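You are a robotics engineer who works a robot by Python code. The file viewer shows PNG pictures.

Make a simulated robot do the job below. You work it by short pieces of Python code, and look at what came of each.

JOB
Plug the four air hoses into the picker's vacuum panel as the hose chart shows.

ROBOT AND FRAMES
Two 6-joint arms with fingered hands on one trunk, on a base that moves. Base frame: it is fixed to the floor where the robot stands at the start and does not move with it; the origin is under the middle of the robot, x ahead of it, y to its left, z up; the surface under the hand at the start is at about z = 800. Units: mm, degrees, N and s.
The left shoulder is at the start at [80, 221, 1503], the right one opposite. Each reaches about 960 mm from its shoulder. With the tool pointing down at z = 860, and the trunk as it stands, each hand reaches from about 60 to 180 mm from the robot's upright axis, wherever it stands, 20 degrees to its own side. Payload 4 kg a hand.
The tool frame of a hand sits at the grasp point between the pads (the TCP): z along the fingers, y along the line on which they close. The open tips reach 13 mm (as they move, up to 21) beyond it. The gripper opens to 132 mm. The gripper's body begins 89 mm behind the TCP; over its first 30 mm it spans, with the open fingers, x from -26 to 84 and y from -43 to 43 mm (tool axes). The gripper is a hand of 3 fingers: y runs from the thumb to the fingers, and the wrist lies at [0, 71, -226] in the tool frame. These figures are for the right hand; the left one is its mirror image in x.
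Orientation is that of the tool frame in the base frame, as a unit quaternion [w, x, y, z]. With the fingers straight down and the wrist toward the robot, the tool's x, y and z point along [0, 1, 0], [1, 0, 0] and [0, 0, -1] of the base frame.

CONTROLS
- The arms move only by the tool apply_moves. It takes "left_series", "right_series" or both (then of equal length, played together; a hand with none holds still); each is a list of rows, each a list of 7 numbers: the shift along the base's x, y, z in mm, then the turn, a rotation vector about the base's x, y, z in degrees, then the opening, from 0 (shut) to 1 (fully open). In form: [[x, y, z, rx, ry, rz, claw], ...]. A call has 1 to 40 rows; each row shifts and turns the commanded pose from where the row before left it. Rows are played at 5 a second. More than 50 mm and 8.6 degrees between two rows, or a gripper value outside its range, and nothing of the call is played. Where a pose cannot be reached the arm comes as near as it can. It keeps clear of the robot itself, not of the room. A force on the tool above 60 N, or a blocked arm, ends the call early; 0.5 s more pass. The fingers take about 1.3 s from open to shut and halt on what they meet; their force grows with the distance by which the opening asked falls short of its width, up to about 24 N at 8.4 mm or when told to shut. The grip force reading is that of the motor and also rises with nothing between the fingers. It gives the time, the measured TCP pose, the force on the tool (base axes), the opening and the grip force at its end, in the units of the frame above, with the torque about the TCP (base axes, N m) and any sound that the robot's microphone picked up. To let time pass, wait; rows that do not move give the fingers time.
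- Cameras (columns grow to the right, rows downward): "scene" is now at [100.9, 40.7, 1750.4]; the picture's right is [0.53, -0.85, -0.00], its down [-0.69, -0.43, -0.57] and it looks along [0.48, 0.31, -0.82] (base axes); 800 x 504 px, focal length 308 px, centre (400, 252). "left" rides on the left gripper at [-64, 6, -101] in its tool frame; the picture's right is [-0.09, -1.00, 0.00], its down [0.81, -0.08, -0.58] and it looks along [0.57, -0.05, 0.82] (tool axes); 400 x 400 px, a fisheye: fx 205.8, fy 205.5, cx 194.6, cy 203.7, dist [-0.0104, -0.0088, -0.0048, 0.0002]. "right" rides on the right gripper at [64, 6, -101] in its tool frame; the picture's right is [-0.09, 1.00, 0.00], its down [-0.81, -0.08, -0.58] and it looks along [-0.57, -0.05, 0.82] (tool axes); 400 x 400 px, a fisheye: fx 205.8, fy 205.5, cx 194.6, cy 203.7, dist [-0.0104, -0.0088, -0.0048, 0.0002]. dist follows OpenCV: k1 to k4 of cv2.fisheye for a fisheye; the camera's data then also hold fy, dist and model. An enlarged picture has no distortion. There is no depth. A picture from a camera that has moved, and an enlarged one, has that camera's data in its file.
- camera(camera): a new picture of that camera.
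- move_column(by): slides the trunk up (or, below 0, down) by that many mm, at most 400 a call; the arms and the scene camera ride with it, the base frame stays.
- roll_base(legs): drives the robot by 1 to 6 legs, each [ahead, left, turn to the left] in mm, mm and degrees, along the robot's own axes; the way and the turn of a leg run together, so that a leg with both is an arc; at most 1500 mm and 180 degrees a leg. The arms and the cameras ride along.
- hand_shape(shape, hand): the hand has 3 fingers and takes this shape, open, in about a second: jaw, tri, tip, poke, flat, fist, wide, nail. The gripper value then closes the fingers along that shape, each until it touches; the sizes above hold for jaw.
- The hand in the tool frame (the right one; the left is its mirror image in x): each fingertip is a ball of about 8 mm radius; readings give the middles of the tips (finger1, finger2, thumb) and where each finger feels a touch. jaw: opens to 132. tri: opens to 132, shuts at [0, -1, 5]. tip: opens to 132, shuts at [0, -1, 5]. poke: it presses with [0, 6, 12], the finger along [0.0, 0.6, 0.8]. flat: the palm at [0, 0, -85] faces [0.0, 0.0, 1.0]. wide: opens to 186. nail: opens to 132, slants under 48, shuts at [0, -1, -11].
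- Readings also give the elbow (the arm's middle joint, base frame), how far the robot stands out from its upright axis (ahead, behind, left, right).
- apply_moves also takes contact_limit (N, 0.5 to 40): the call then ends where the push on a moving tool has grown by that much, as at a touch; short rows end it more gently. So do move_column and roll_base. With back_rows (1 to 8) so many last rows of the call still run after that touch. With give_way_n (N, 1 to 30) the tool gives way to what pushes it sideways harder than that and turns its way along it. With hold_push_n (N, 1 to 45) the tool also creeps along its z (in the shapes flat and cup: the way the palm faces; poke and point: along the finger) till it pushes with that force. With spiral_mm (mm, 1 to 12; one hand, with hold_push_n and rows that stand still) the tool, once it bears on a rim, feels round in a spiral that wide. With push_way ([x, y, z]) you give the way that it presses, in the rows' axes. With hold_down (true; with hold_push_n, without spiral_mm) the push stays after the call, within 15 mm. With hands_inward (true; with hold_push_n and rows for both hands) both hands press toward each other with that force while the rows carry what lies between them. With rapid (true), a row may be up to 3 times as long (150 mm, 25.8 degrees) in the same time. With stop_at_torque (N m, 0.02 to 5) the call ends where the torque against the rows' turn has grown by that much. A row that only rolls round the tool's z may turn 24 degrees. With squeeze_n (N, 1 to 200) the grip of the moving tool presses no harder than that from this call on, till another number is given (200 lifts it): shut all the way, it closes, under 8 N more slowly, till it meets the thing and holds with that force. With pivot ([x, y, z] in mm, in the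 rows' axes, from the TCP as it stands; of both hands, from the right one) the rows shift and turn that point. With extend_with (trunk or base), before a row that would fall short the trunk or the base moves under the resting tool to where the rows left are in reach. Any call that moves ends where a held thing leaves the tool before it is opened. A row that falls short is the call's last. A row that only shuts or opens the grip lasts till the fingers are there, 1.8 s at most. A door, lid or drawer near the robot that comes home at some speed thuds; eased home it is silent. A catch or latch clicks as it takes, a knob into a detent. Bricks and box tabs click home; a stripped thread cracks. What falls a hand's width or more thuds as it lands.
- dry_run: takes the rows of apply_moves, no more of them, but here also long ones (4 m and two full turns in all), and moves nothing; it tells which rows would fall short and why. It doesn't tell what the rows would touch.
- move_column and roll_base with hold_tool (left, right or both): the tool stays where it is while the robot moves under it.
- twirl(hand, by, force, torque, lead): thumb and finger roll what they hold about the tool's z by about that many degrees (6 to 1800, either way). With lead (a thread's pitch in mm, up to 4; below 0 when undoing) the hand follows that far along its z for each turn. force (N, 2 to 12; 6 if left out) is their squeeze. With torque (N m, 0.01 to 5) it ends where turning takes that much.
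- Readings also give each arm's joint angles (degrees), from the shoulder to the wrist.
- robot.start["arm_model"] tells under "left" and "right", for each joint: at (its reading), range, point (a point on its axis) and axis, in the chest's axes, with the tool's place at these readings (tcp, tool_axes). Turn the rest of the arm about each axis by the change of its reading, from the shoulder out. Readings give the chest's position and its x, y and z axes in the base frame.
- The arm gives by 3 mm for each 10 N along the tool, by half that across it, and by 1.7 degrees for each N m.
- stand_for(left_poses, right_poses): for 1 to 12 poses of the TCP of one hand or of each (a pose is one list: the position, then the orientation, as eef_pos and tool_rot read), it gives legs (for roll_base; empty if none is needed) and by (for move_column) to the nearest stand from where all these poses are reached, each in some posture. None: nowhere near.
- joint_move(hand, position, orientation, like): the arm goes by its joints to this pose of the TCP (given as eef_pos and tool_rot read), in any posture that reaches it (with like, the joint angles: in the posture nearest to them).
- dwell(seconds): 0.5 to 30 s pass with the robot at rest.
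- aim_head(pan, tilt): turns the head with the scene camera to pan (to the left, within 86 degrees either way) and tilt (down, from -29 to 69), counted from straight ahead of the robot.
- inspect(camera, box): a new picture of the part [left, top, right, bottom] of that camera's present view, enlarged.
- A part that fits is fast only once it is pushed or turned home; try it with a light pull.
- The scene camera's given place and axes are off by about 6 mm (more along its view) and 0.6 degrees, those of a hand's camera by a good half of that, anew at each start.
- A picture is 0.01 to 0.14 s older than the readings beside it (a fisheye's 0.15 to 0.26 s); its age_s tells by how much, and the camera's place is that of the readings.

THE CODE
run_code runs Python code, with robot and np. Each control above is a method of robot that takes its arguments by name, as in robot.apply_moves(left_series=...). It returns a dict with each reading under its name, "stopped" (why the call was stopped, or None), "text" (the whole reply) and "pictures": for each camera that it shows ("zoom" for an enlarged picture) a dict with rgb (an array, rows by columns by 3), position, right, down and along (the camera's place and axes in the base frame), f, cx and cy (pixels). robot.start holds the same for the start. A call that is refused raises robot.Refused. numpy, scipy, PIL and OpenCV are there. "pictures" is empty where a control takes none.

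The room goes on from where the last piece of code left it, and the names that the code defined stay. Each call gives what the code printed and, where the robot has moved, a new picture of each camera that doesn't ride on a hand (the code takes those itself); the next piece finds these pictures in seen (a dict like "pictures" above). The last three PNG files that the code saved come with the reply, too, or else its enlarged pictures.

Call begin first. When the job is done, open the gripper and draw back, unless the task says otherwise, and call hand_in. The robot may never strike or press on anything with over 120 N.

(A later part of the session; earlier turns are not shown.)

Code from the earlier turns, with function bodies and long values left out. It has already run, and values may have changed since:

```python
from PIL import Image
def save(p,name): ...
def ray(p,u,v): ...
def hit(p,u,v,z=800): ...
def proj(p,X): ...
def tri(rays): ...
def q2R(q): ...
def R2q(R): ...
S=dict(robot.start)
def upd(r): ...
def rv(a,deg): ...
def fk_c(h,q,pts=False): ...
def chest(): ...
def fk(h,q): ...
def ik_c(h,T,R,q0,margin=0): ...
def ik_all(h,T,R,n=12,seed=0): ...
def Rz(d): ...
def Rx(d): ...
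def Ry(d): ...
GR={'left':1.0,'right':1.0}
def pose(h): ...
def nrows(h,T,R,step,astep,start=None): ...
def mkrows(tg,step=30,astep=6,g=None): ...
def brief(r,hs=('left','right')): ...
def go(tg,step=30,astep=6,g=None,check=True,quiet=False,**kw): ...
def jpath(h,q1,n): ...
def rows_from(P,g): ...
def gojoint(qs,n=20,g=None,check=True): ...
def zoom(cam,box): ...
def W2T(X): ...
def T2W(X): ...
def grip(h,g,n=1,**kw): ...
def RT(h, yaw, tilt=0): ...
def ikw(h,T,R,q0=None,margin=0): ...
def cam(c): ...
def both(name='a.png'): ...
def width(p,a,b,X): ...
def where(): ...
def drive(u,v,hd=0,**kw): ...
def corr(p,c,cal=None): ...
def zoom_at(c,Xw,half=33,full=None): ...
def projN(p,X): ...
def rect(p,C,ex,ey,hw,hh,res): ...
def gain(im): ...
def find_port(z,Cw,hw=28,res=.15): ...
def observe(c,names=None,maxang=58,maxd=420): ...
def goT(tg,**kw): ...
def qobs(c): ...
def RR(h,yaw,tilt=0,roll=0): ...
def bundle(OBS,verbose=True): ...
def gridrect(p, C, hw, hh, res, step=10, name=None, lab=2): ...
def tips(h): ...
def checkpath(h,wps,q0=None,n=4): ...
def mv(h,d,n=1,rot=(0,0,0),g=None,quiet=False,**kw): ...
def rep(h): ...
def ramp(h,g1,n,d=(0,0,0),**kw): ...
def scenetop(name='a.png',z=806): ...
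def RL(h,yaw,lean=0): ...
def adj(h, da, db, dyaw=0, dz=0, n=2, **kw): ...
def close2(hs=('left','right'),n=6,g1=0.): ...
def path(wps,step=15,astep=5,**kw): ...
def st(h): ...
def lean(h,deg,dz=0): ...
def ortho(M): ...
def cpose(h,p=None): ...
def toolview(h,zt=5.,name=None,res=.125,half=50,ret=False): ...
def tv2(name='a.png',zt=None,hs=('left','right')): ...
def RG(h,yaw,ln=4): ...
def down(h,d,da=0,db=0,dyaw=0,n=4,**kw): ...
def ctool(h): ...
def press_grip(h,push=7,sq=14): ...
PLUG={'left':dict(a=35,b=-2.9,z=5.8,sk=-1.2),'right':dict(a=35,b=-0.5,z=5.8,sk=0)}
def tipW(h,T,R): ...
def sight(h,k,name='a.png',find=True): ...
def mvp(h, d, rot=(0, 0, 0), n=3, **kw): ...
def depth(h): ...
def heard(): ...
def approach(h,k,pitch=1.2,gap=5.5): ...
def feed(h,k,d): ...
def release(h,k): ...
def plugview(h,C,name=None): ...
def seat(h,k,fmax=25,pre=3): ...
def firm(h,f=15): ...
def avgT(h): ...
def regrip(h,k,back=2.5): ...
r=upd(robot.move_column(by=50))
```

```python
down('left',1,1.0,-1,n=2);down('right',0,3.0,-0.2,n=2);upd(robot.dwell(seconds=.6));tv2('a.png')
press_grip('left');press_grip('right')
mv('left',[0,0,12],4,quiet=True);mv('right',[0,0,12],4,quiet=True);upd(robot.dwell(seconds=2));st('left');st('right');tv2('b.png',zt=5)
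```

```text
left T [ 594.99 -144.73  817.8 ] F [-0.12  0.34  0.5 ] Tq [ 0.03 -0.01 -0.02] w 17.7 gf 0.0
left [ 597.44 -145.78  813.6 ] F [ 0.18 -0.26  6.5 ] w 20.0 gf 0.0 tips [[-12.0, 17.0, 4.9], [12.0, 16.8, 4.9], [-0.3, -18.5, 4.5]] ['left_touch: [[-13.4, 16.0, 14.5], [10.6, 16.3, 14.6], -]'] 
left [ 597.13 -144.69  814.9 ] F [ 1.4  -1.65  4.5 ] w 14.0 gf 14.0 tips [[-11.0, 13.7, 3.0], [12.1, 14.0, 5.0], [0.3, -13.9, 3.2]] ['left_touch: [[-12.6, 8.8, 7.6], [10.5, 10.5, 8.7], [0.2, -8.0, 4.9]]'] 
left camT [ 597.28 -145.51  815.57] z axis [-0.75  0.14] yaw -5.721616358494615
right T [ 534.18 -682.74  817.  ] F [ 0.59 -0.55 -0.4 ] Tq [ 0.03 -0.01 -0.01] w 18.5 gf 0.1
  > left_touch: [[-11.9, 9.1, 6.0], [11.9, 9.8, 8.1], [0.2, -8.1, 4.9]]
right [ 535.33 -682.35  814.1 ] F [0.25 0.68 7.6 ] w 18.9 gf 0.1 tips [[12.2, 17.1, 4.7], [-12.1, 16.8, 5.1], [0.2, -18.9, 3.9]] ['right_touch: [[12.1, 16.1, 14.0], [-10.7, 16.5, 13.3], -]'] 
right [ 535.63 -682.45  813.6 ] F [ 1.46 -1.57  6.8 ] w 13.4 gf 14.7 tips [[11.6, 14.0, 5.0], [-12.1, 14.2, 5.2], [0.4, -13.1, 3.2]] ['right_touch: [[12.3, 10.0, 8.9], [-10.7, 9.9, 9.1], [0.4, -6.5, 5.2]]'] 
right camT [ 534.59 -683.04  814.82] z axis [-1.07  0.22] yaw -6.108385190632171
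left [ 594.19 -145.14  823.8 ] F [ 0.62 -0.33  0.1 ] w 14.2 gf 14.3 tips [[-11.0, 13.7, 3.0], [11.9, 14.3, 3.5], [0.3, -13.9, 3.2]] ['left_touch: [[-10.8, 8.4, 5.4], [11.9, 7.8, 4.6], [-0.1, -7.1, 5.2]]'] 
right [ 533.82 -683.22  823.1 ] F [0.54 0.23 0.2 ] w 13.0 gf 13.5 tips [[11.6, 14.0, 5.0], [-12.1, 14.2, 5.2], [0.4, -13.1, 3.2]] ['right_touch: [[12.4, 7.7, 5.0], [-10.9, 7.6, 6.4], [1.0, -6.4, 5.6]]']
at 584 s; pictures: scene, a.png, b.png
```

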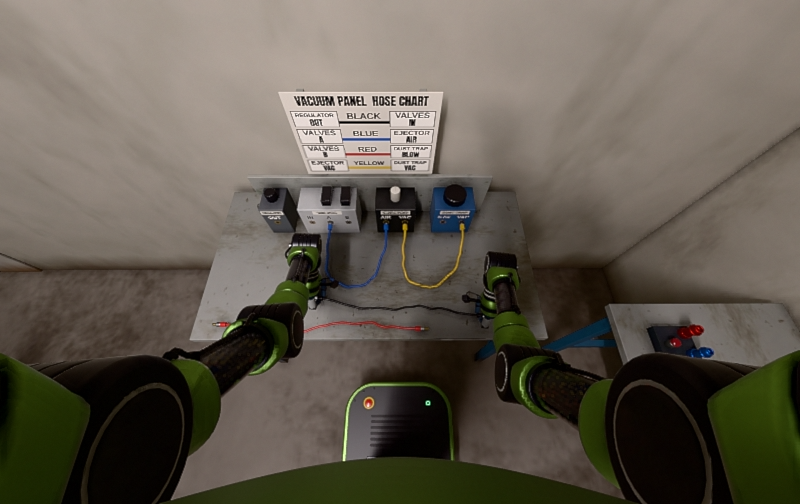

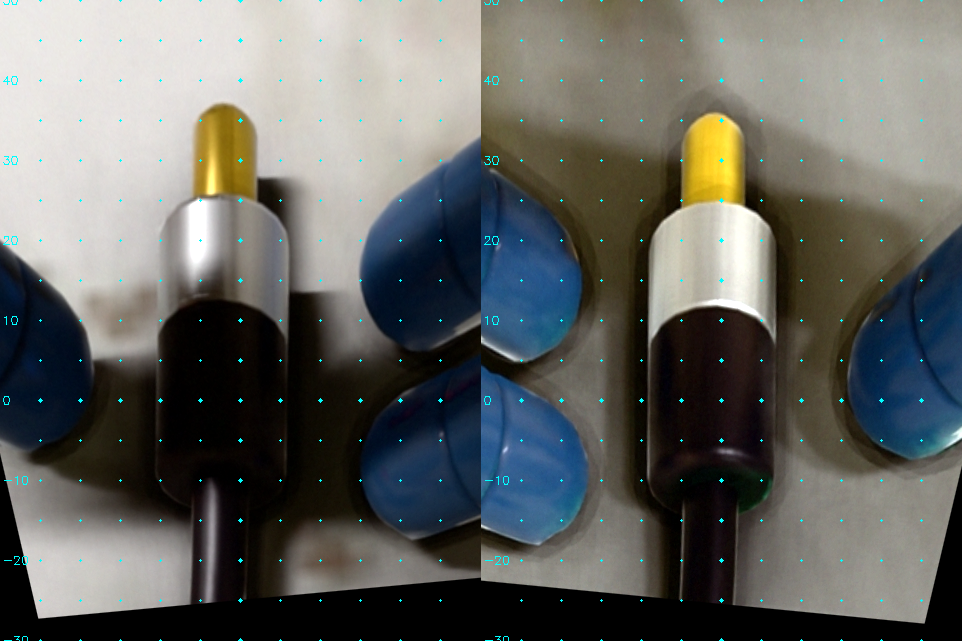

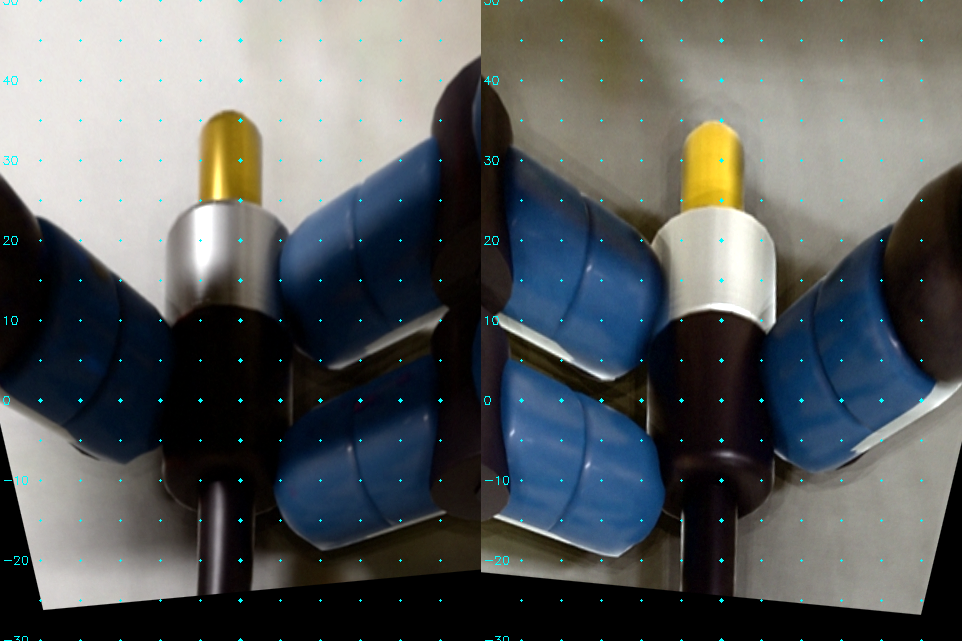

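```python
PLUG['left']=dict(a=36,b=-1.1,z=5.8,sk=0.9);PLUG['right']=dict(a=34.8,b=-1.0,z=5.8,sk=0.3)
path([{'left':([597,-150,860],RL('left',-10,10)),'right':([560,-675,860],RL('right',2,11))},
      {'left':([630,-160,935],RL('left',-25,22)),'right':([620,-662,935],RL('right',22,23))},
      {'left':([660,-195,1000],RL('left',-55,19)),'right':([660,-630,1000],RL('right',55,19))},
      {'left':([650,-240,1040],RL('left',-90,6)),'right':([650,-580,1040],RL('right',90,6))}],step=12,astep=4)
drive(140,-95)
upd(robot.dwell(seconds=.6));st('left');st('right');tv2('a.png',zt=5)
```

```text
left [ 596.92 -151.73  860.9 ] F [-0.03  0.64 -0.7 ] 14.2 13.8 [   4.    7.   70.   -8. -105.  -13.]
right [ 560.28 -674.74  860.3 ] F [-0.11 -0.66  0.  ] 13.3 13.8 [   6.    1.   77.   -4. -106.   -8.]
left [ 630.65 -157.16  935.1 ] F [ 0.62  0.17 -0.5 ] 14.2 14.6 [   1.    1.   90.  -16. -105.  -24.]
right [ 620.15 -661.64  934.7 ] F [-0.58 -0.45  0.6 ] 11.7 14.2 [  -0.   -1.   92.  -15. -105.  -21.]
left [ 659.46 -195.81  997.9 ] F [-0.02 -0.36 -0.7 ] 14.2 13.9 [  -9.    4.   96.  -32. -108.  -48.]
right [ 660.41 -631.16 1000.2 ] F [-0.99 -1.51 -0.2 ] 11.8 13.7 [  -8.    4.   95.  -32. -108.  -49.]
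left [ 649.91 -239.55 1041.7 ] F [-0.1  0.2 -1. ] 14.5 13.9 [ -16.    6.   99.  -42. -108.  -84.]
right [ 648.4  -577.92 1041.5 ] F [-0.46 -0.28  0.1 ] 12.7 14.3 [ -17.    7.   99.  -42. -108.  -84.]
robot (array([144.55, -88.69]), -0.7999999999999972) None [ 653.44   80.1  1040.1 ] [ 649.12 -258.2  1041.8 ]
left [ 653.76   79.37 1039.7 ] F [-0.38 -0.34 -0.6 ] w 14.5 gf 14.1 tips [[-12.0, 12.7, 4.7], [11.9, 14.3, 3.5], [0.3, -13.9, 3.2]] ['left_touch: [[-12.2, 7.8, 5.3], [11.8, 8.4, 4.9], [0.5, -7.8, 5.6]]'] 
right [ 650.72 -258.38 1040.6 ] F [ 0.7   0.11 -0.3 ] w 12.7 gf 14.1 tips [[12.3, 14.7, 4.7], [-12.3, 13.0, 5.5], [0.1, -13.7, 3.7]] ['right_touch: [[11.8, 7.9, 4.4], [-10.6, 8.2, 6.0], [0.2, -7.9, 5.6]]']
at 595 s; pictures: scene, a.png
```

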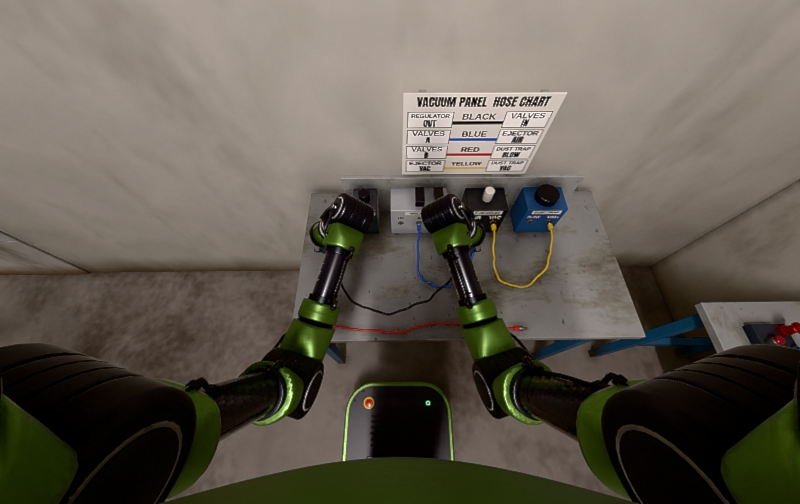

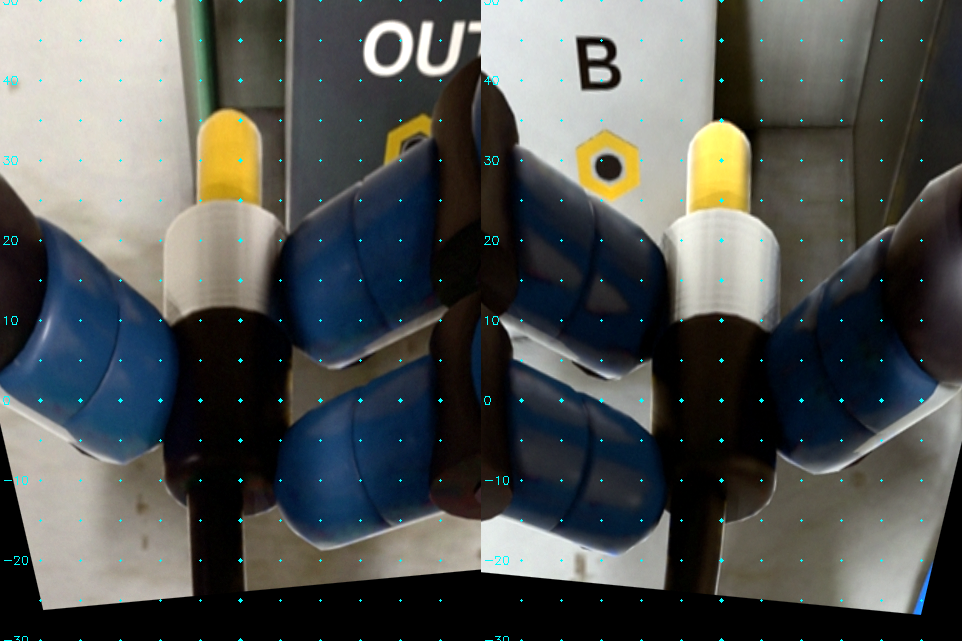

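```python
PLUG['left'].update(b=-1.3,sk=0.6);PLUG['right'].update(a=34.6,b=-0.2,sk=1.0)
drive(280,-100)
path([{'left':([780,240,1000],RL('left',-90,4)),'right':([780,-98,1000],RL('right',90,4))},
      {'left':([795,240,915],RL('left',-90,0)),'right':([797,-101,882.5],RL('right',90,0))}],step=15)
r=upd(robot.move_column(by=-40,hold_tool='both'));print(r['stopped'],r['left_joint angles'],r['right_joint angles'])
upd(robot.dwell(seconds=.7));tv2('c.png',zt=5)
d=approach('right','IN');feed('right','IN',d)
```

```text
robot (array([276.48, -97.25]), -1.0) None [ 786.01   66.84 1040.2 ] [ 783.47 -272.26 1041.5 ]
left [782.31 236.45 999.1 ] F [0.13 0.52 0.3 ] 13.6 14.1 [  7.   4.  95. -39. -90. -98.]
right [781.78 -96.69 999.4 ] F [0.25 0.68 0.2 ] 12.7 13.9 [ -37.   20.   75.  -37. -113.  -62.]
left [793.78 241.43 914.2 ] F [-0.53 -0.73  0.  ] 13.1 14.5 [  8.   9.  75. -40. -81. -91.]
right [ 796.3 -100.4  882.6] F [-0.35 -0.98  0.  ] 12.7 13.6 [-34.  31.  36. -32. -91. -50.]
None [7.5, 8.4, 0.0, 82.5, -39.6, -86.3, -95.6] [-34.3, 26.4, 0.0, 50.7, -33.1, -99.7, -55.5]
tip [ 828.64 -100.67  874.54] dir yaw,pitch [-1.04 -0.03]
port seen [ 861.96 -100.44  872.55] vs map [ 0.    0.79 -3.22] score 0.75 dia 9.09 port-tip [33.32  0.23 -1.98]
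tip [ 855.23 -102.95  874.29] dir yaw,pitch [-0.5   1.08]
port seen [ 861.96 -101.68  873.06] vs map [ 0.   -0.44 -2.71] score 0.66 dia 9.31 port-tip [ 6.73  1.27 -1.23]
tip [ 854.91 -102.06  874.29] dir yaw,pitch [-0.61  1.14]
port seen [ 861.96 -101.76  873.82] vs map [ 0.   -0.53 -1.96] score 0.69 dia 9.31 port-tip [ 7.05  0.3  -0.47]
fed [ 866.52 -100.49  872.58] [-3.4   0.27  1.6 ] stopped in row 14 (right hand): the force on the tool changed by as much as was asked; the commanded pose now lies on the row's line, as far along as the tool got
tip [ 866.52 -100.49  872.58] dir yaw,pitch [-0.56  1.2 ]
at 614 s; pictures: scene, c.png, a.png, b.png
```

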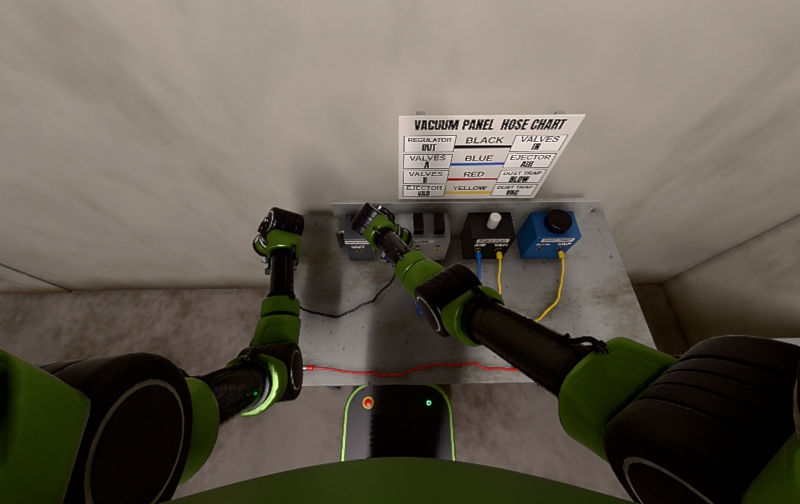

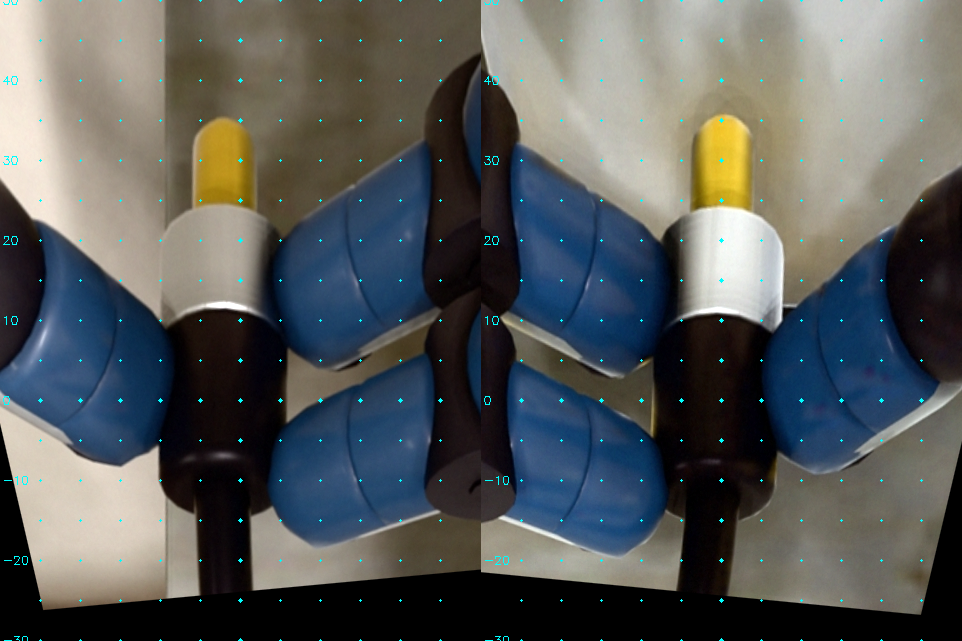

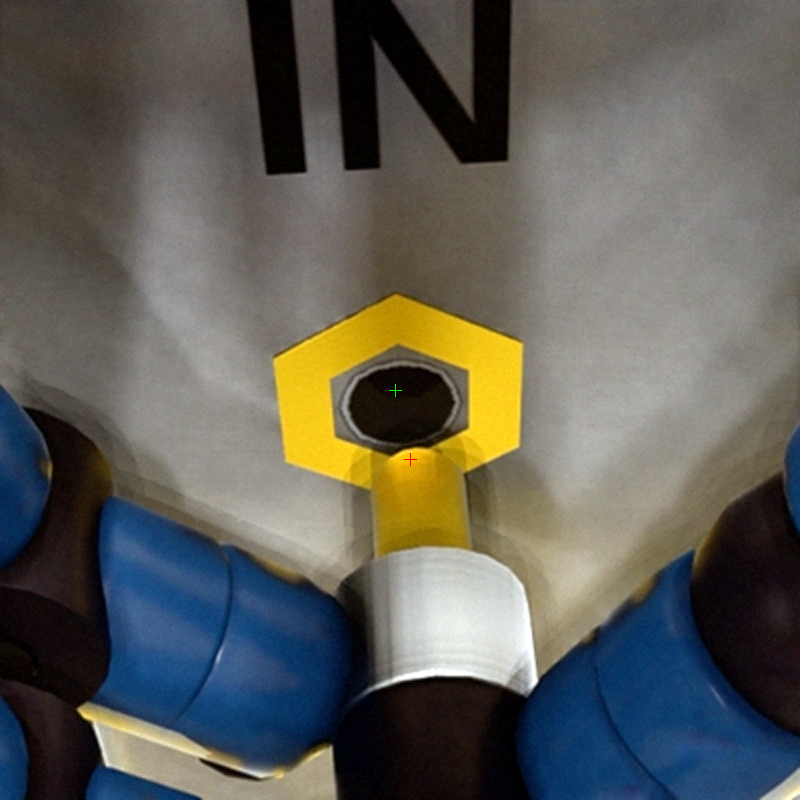

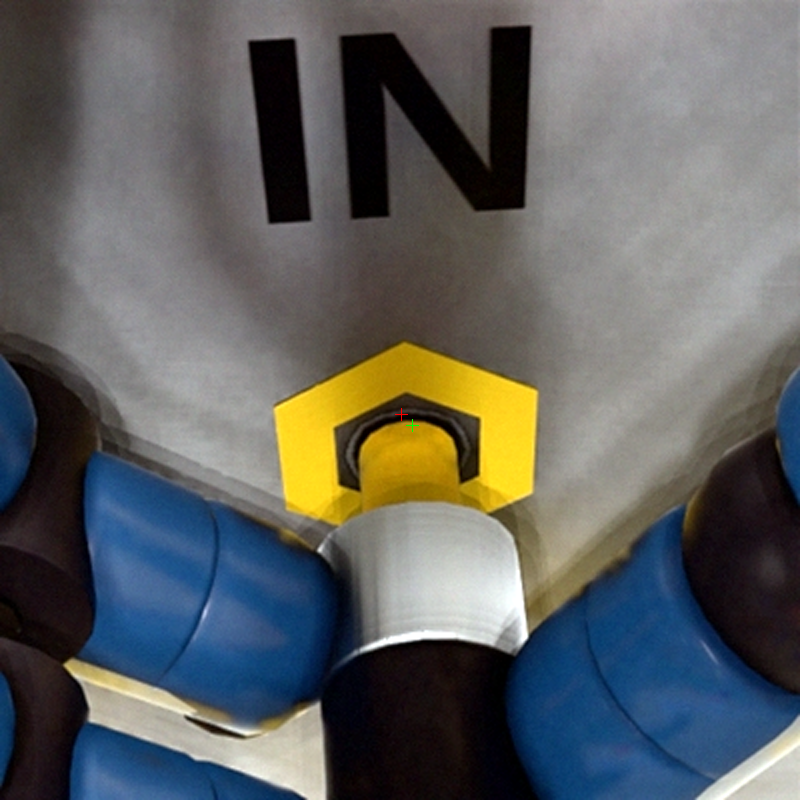

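```python
def seat(h,k,fmax=24,pre=3):
    if pre: mv(h,[pre,0,0],3,quiet=True,contact_limit=6)
    grip(h,0.,3,squeeze_n=200);snap=False;upd(robot.dwell(seconds=.5));F=W2T(S[h+'_contact_force'])
    for i in range(20):
        side=np.clip(np.where(np.abs(F[1:])>1,F[1:]*.25,0),-1,1)
        mv(h,[1.5,*side],2,quiet=True);hd=heard();s=S['stopped']
        upd(robot.dwell(seconds=.6));hd+=heard();F=W2T(S.get(h+'_mean force',S[h+'_contact_force']));Tq=W2T(S[h+'_torque']);print(i,depth(h),F,Tq,hd,s or '')
        if any('snap' in x for x in hd): snap=True;break
        if np.linalg.norm(F)>fmax or s or abs(Tq[2])>0.25: break
    i0=toolview(h,5)
    if snap:
        mv(h,[F[0]/2.7,0,0],4,quiet=True)
        for i in range(9):
            mv(h,[-1,0,0],1,quiet=True);hd=heard();upd(robot.dwell(seconds=.5));F=W2T(S[h+'_contact_force']);print('pull',depth(h),F,hd+heard())
            if F[0]>6: break
        i1=toolview(h,5);Image.fromarray(np.hstack([i0,i1])).save('a.png')
        mv(h,[F[0]/4,0,0],2,quiet=True)
    else: Image.fromarray(i0).save('a.png')
    return snap
mv('right',[0,0,0.5],1,quiet=True)
ok=seat('right','IN',pre=4);print(ok)
```

```text
0 [ 872.39 -100.71  874.19] [-7.96  0.36  2.16] [-0.01  0.04  0.02] [] 
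1 [ 870.56 -101.47  875.39] [-9.9   1.13  1.6 ] [0.01 0.03 0.02] [] 
2 [ 871.36 -101.71  875.21] [-11.27   1.35   1.59] [ 0.    0.07 -0.02] [] 
3 [ 872.37 -100.99  875.13] [-13.69   0.12   2.28] [0.   0.07 0.  ] [] 
4 [ 874.01 -100.41  875.76] [-13.31  -0.27   0.74] [ 0.04  0.08 -0.04] [] 
5 [ 873.53 -101.72  875.65] [-15.77   1.24   2.58] [0.01 0.1  0.04] [] 
6 [ 873.64 -101.62  875.49] [-16.72   0.31   3.29] [-0.01  0.11  0.  ] [] 
7 [ 876.84 -100.62  874.7 ] [-17.94   0.53   0.86] [-0.02 -0.15  0.23] ['heard: snap'] 
pull [ 876.16 -101.48  875.91] [-1.44 -2.29 -4.1 ] []
pull [ 876.03 -101.54  876.18] [ 0.91 -0.79 -3.9 ] []
pull [ 876.01 -101.55  876.16] [ 2.   -0.48 -2.9 ] []
pull [ 875.92 -101.44  876.26] [ 4.75 -2.49 -3.1 ] []
pull [ 876.25 -101.42  876.81] [ 6.31 -1.04 -3.2 ] []
True
at 634 s; pictures: scene, a.png
```

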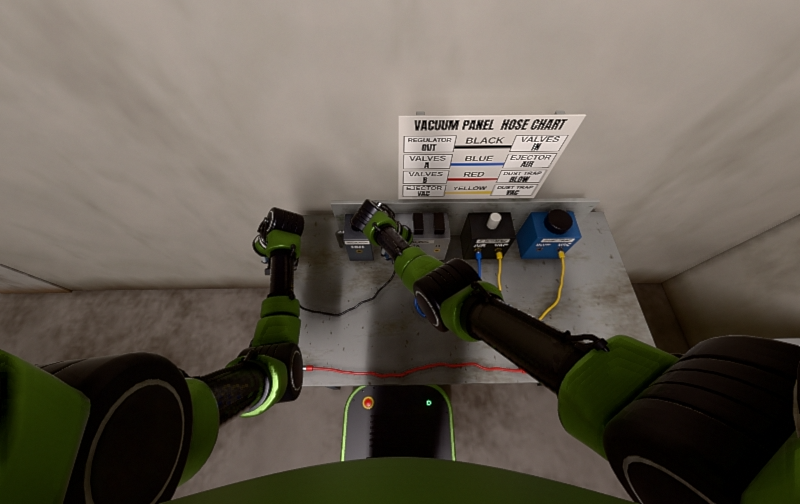

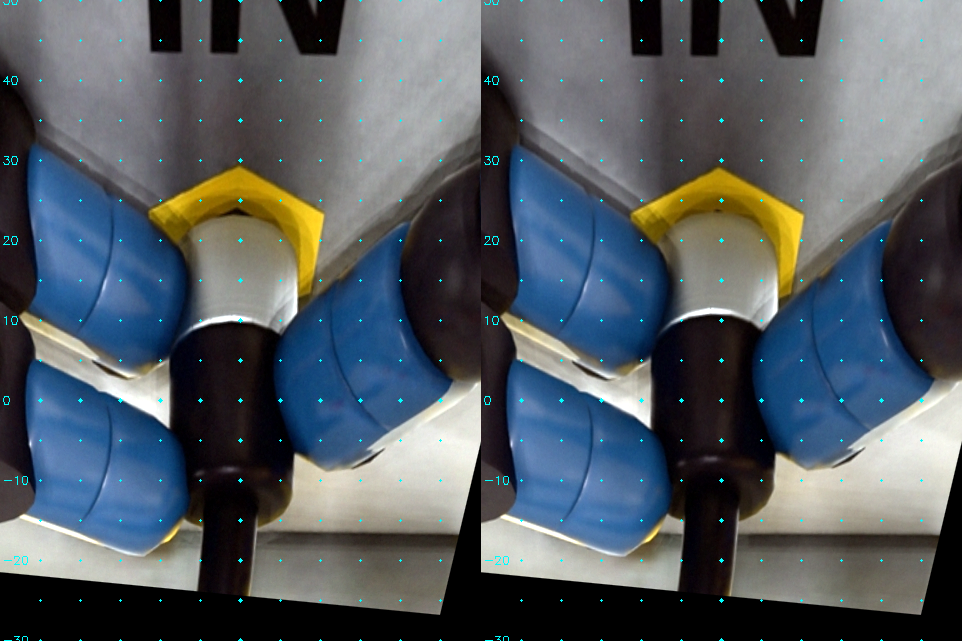

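```python
mv('right',[0,0,-1],1,quiet=True)
release('right','IN')
path([{'right':([720,-340,965],RL('right',90,2))}],step=25)
path([{'left':([797,25,882],RL('left',-90,0))}],step=12)
upd(robot.dwell(seconds=.7));st('left');toolview('left',5,'c.png');
```

```text
right T [ 840.95 -100.94  881.9 ] F [-0.18  0.26 -0.9 ] Tq [ 0.02 -0.01  0.  ] w 31.2 gf 0.0
  > left_touch: [[-11.4, 7.3, 5.0], [9.8, 8.9, 4.8], [-0.9, -7.9, 5.3]]
right [ 805.86 -102.59  935.9 ] F [-0.08  0.06  0.  ] w 31.0 gf 0.1 tips [[11.8, 21.4, 4.9], [-11.5, 22.3, 5.2], [-0.1, -23.4, 3.0]] [] 
tip [ 839.54 -101.81  931.72] dir yaw,pitch [-0.63  1.21]
right [ 718.51 -339.07  964.7 ] F [-0.02 -0.36  0.6 ] 31.1 0.1 [  -9.   -3.  104.  -41. -102.  -90.]
left [798.22  24.5  880.8 ] F [-0.34  0.38 -0.2 ] 14.2 13.4 [-20.  14.  68. -37. -98. -69.]
left [796.99  25.03 879.7 ] F [-0.37  0.52 -0.1 ] w 14.2 gf 14.6 tips [[-11.6, 12.7, 4.1], [11.7, 12.8, 4.5], [0.5, -14.0, 1.8]] ['left_touch: [[-11.6, 7.1, 5.1], [11.6, 6.4, 5.0], [-0.1, -8.0, 4.8]]']
at 648 s; pictures: scene, b.png, c.png
```

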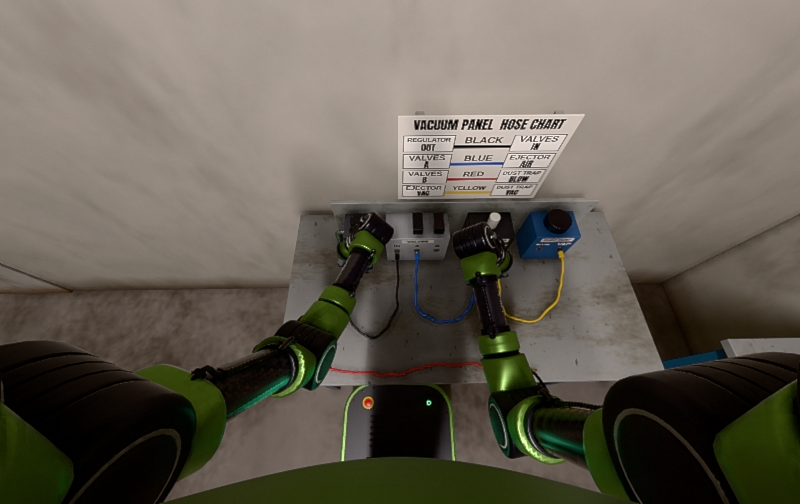

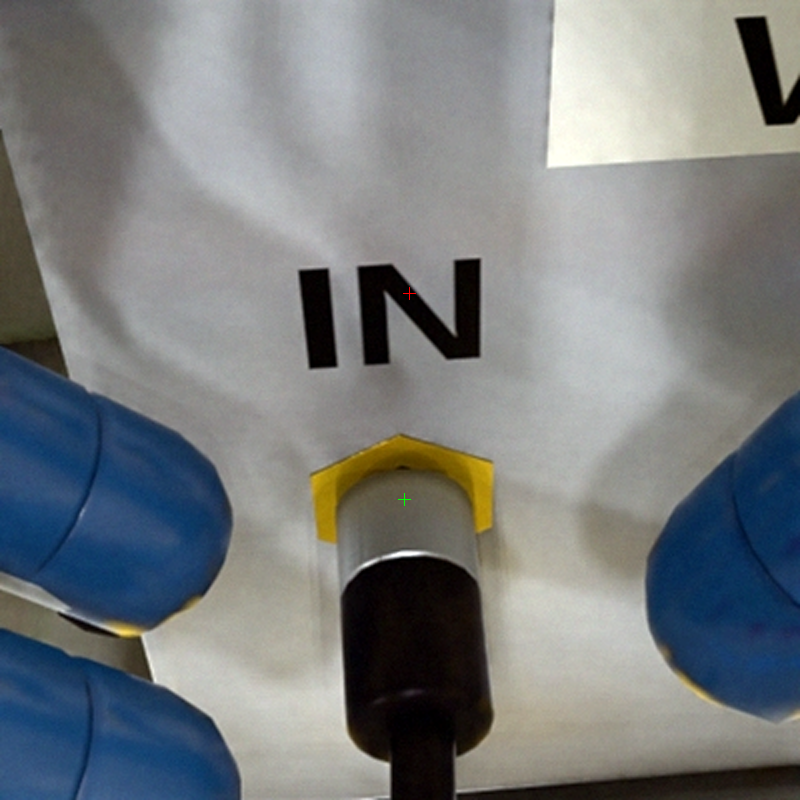

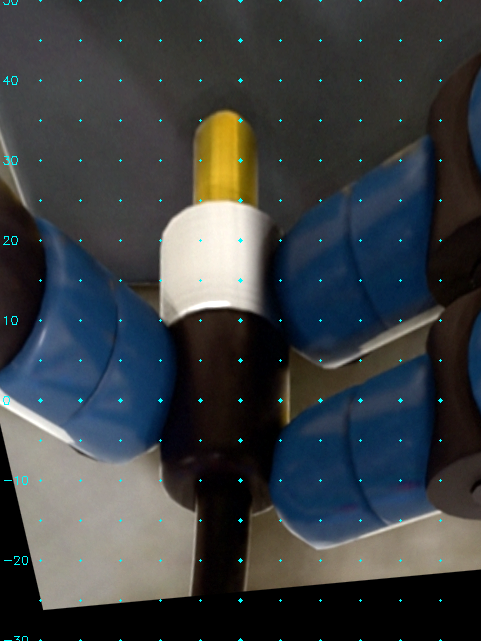

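```python
PLUG['left'].update(a=36,b=-1.8,sk=0.2)
d=approach('left','OUT');feed('left','OUT',d)
```

```text
tip [832.31  25.56 874.41] dir yaw,pitch [-0.08 -0.33]
port seen [862.08  24.22 876.55] vs map [ 0.   -0.55  0.78] score 0.7 dia 8.98 port-tip [29.78 -1.34  2.15]
tip [856.12  24.75 876.8 ] dir yaw,pitch [-0.15  1.42]
port seen [862.08  23.43 876.7 ] vs map [ 0.   -1.34  0.93] score 0.62 dia 9.11 port-tip [ 5.97 -1.33 -0.1 ]
tip [855.7   25.78 877.24] dir yaw,pitch [-0.1   1.39]
port seen [862.08  25.67 876.54] vs map [0.   0.9  0.77] score 0.61 dia 9.13 port-tip [ 6.39 -0.12 -0.7 ]
tip [855.75  25.06 875.3 ] dir yaw,pitch [-0.17  1.47]
port seen [862.08  25.22 874.37] vs map [ 0.    0.45 -1.4 ] score 0.61 dia 9.2 port-tip [ 6.34  0.16 -0.92]
fed [867.94  24.03 875.44] [-2.7   0.37 -0.7 ] None
tip [867.94  24.03 875.44] dir yaw,pitch [-0.14  1.44]
at 657 s; pictures: scene, a.png, b.png
```

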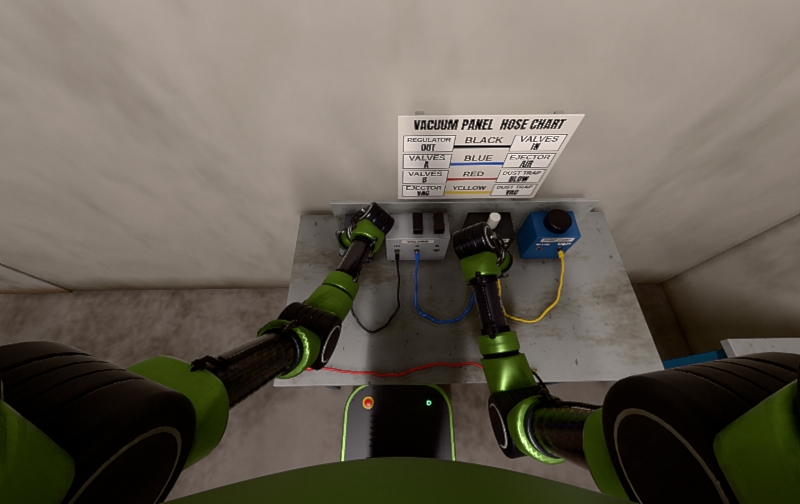

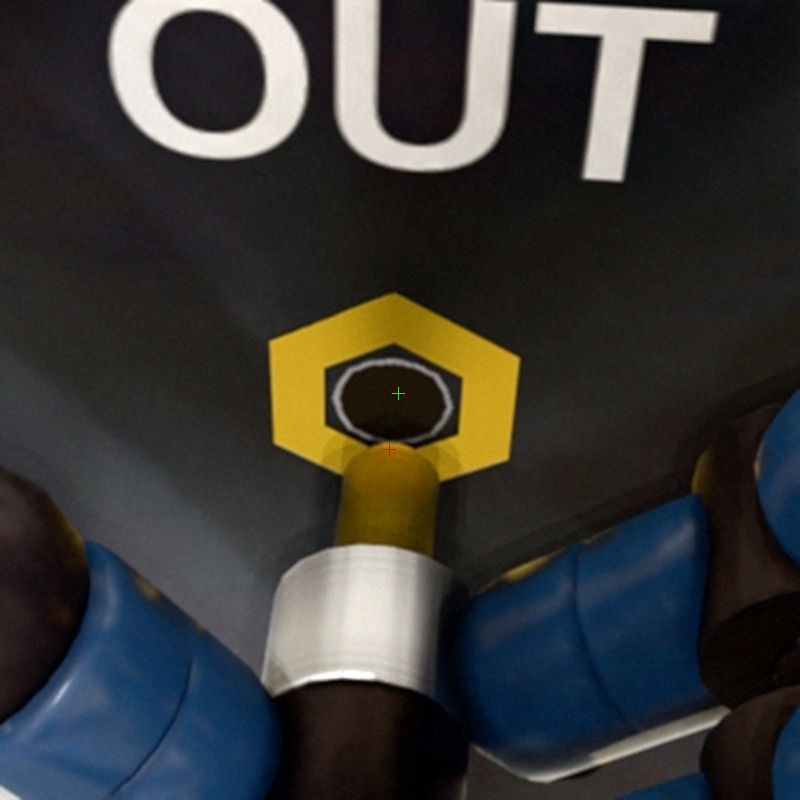

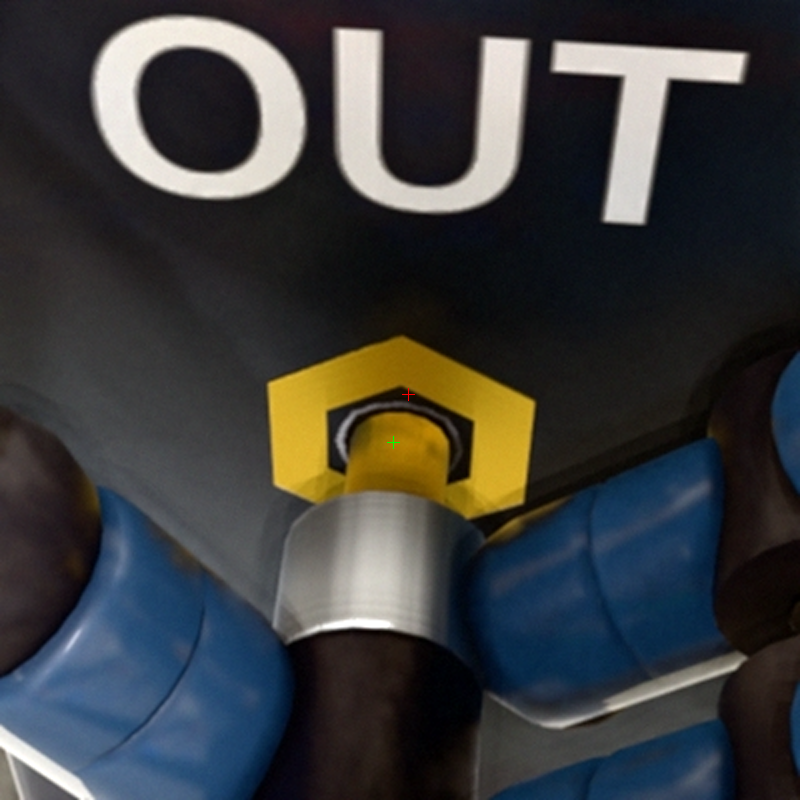

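```python
ok=seat('left','OUT');print(ok)
if ok: Image.fromarray(firm('left',14)).save('c.png')
```

```text
0 [872.48  24.61 874.56] [-4.4   0.26  1.71] [-0.02  0.01  0.04] [] 
1 [872.46  24.58 874.66] [-4.93  0.72  1.21] [0.03 0.02 0.03] [] 
2 [872.54  24.42 875.99] [-8.11  0.51  1.76] [ 0.01 -0.01  0.04] [] 
3 [874.13  23.24 875.57] [-9.23  0.61  0.49] [0.01 0.04 0.01] [] 
4 [874.66  23.17 875.32] [-10.96   0.48   1.55] [0.01 0.01 0.05] [] 
5 [874.98  24.33 874.55] [-12.62   1.44   1.01] [-0.01  0.06  0.06] [] 
6 [877.15  24.06 875.53] [-12.11   1.24  -0.62] [-0.01  0.01 -0.1 ] [] 
7 [877.36  24.12 875.5 ] [-14.07  -0.82   2.2 ] [-0.01 -0.05 -0.14] [] 
8 [877.59  23.98 875.76] [-15.63   0.26   0.02] [ 0.02 -0.13 -0.2 ] [] 
9 [877.9   24.03 875.57] [-17.89   0.07   1.67] [-0.05 -0.19 -0.24] ['heard: snap'] 
pull [877.99  23.82 876.62] [-4.79  0.91 -1.6 ] []
pull [877.82  23.86 876.8 ] [-1.11  1.19 -3.4 ] []
pull [877.82  23.87 876.8 ] [-1.45  0.57 -4.2 ] []
pull [876.87  24.11 876.02] [ 2.03  0.74 -3.8 ] []
pull [876.77  24.17 876.33] [ 4.47  0.68 -4.5 ] []
pull [877.4   24.44 878.52] [ 5.15  1.43 -3.1 ] []
pull [876.58  23.79 877.62] [ 6.83  1.19 -4.2 ] []
True
firm [-13.     0.37   1.9 ] [-0.06 -0.17 -0.2 ]
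[-2.12 -1.54 -0.1 ]
at 685 s; pictures: scene, a.png, c.png
```

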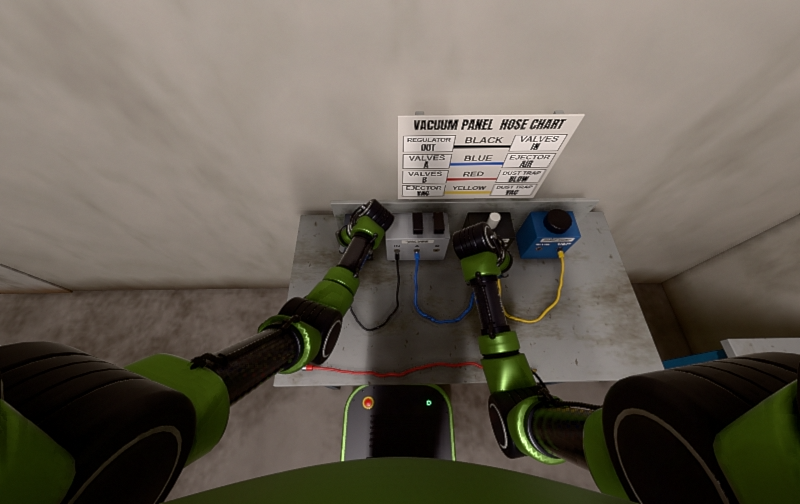

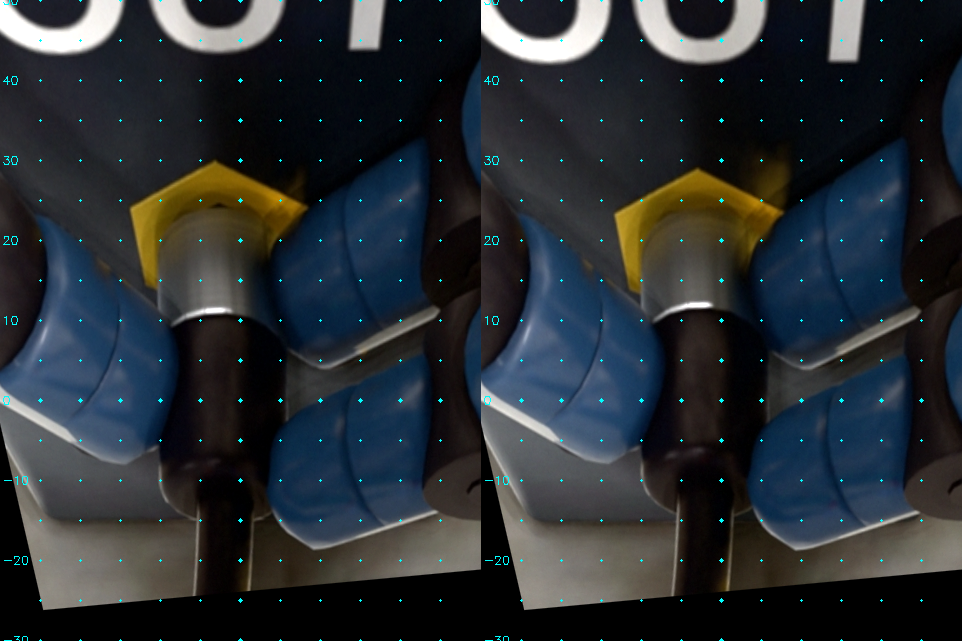

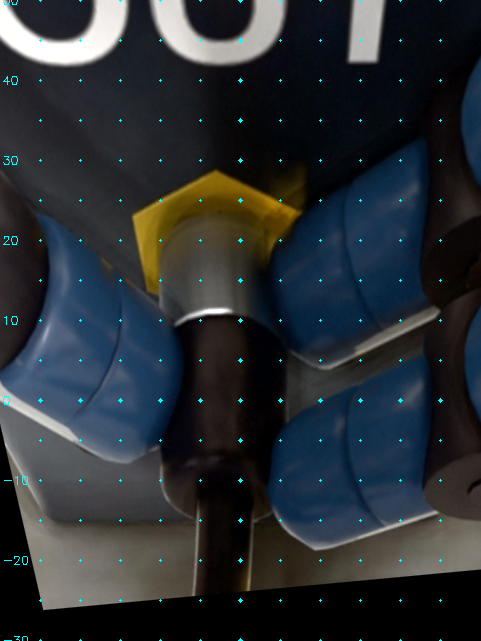

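```python
release('left','OUT')
path([{'left':([815,-102,930],RT('left',-90,1.2))}],step=15)
GR['left']=0.2
goT({'left':([836,-102,900],RT('left',-90,1.2))},step=6,contact_limit=4,quiet=True);st('left')
goT({'left':([837,-102,881],RT('left',-90,1.2))},step=3,contact_limit=4,quiet=True);st('left')
upd(robot.dwell(seconds=.7));ctool('left');toolview('left',5,'a.png');
```

```text
left T [841.    22.61 881.5 ] F [-1.29  0.95 -0.4 ] Tq [ 0.    0.   -0.03] w 30.5 gf 0.0
  > left_touch: [-, [20.3, 40.7, -11.5], -]
left [805.63  21.41 935.3 ] F [ 0.6  -0.19  0.2 ] w 28.2 gf 0.0 tips [[-12.2, 22.3, 5.0], [12.3, 23.1, 4.2], [0.1, -24.0, 4.4]] [] 
tip [841.43  21.61 930.69] dir yaw,pitch [-0.14  1.41]
left [ 815.81 -101.71  931.9 ] F [ 0.02 -0.14  0.3 ] 28.2 0.1 [ -32.   26.   61.  -35. -106.  -60.]
left [ 837.25 -101.08  899.2 ] F [0.13 1.02 0.6 ] w 25.2 gf 0.1 tips [[-11.7, 20.9, 6.4], [12.4, 20.6, 4.8], [0.1, -23.6, 4.6]] [] 
left [ 835.63 -103.11  880.3 ] F [ 0.46 -0.22 -0.5 ] w 25.2 gf 0.1 tips [[-11.7, 20.9, 6.4], [12.4, 20.6, 4.8], [0.1, -23.6, 4.6]] [] 
left camT [ 835.38 -102.31  880.4 ] z axis [ 1.08 -0.26] yaw -89.94994564613879
at 697 s; pictures: scene, b.png, a.png
```

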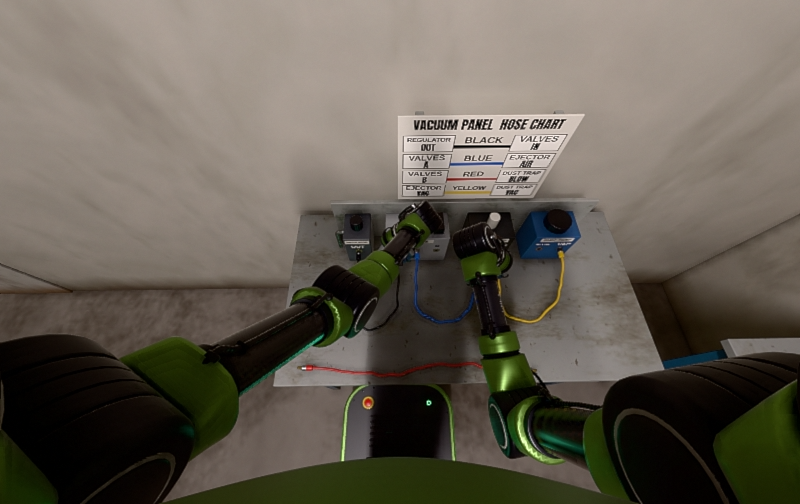

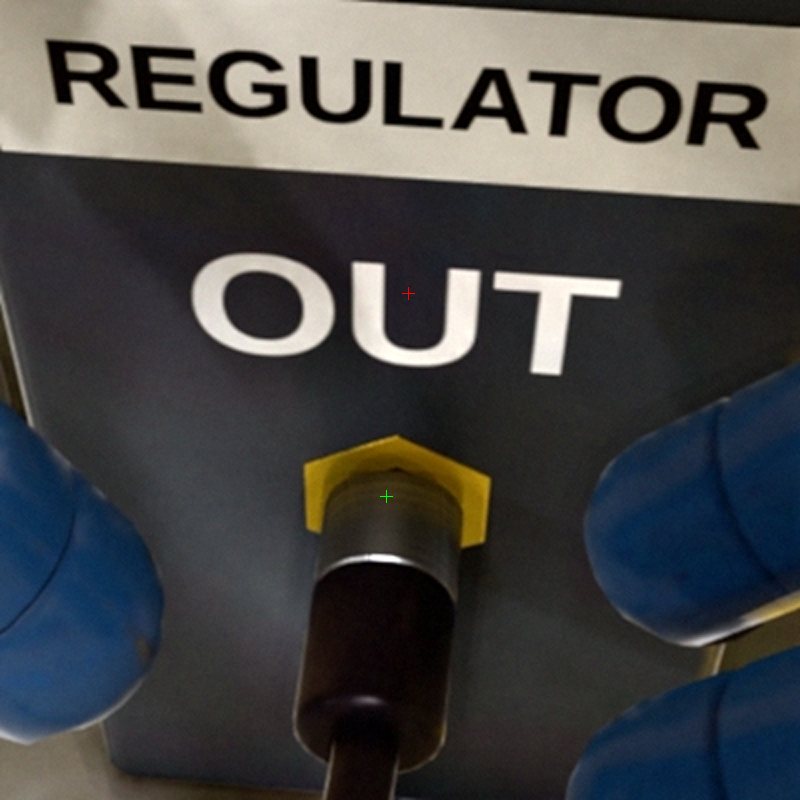

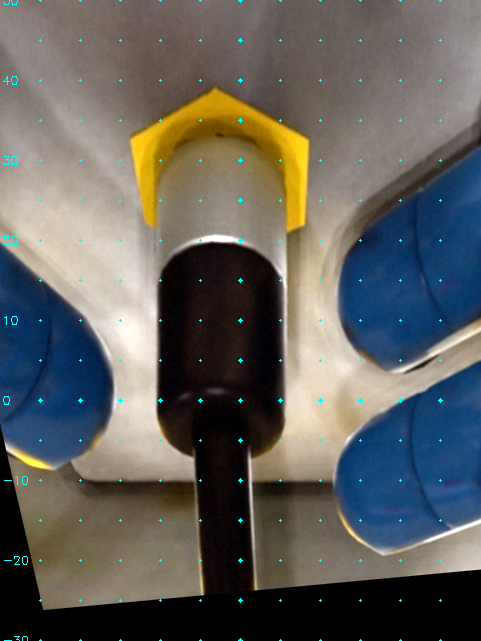

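```python
mv('left',[5,0.7,0],3,quiet=True);upd(robot.dwell(seconds=.6));i0=toolview('left',5)
ramp('left',0.,4,squeeze_n=200);upd(robot.dwell(seconds=.6))
i1=firm('left',15);Image.fromarray(np.hstack([i0,i1])).save('a.png')
release('left','IN')
```

```text
left T [ 840.77 -101.18  880.9 ] F [ 0.54 -0.27  0.4 ] Tq [-0.02  0.01  0.01] w 15.4 gf 21.7
  > left_touch: [[-12.2, 7.2, 5.4], [11.9, 8.6, 4.3], [0.1, -7.5, 3.1]]
firm [-14.13   1.2    1.3 ] [-0.04 -0.13 -0.07]
[-1.41 -0.57 -0.1 ]
left T [ 841.07 -101.78  880.8 ] F [-0.39  0.66  0.1 ] Tq [-0.02 -0.01 -0.02] w 31.3 gf 0.0
  > left_touch: [-, [20.9, 49.0, -45.7], -]
left [ 806.74 -102.24  934.5 ] F [-0.32  0.24  0.5 ] w 28.6 gf 0.0 tips [[-12.9, 23.1, 4.3], [12.0, 23.1, 5.4], [-0.6, -22.8, 3.7]] [] 
tip [ 842.9  -100.85  930.09] dir yaw,pitch [-0.13  1.04]
at 711 s; pictures: scene, a.png, b.png
```

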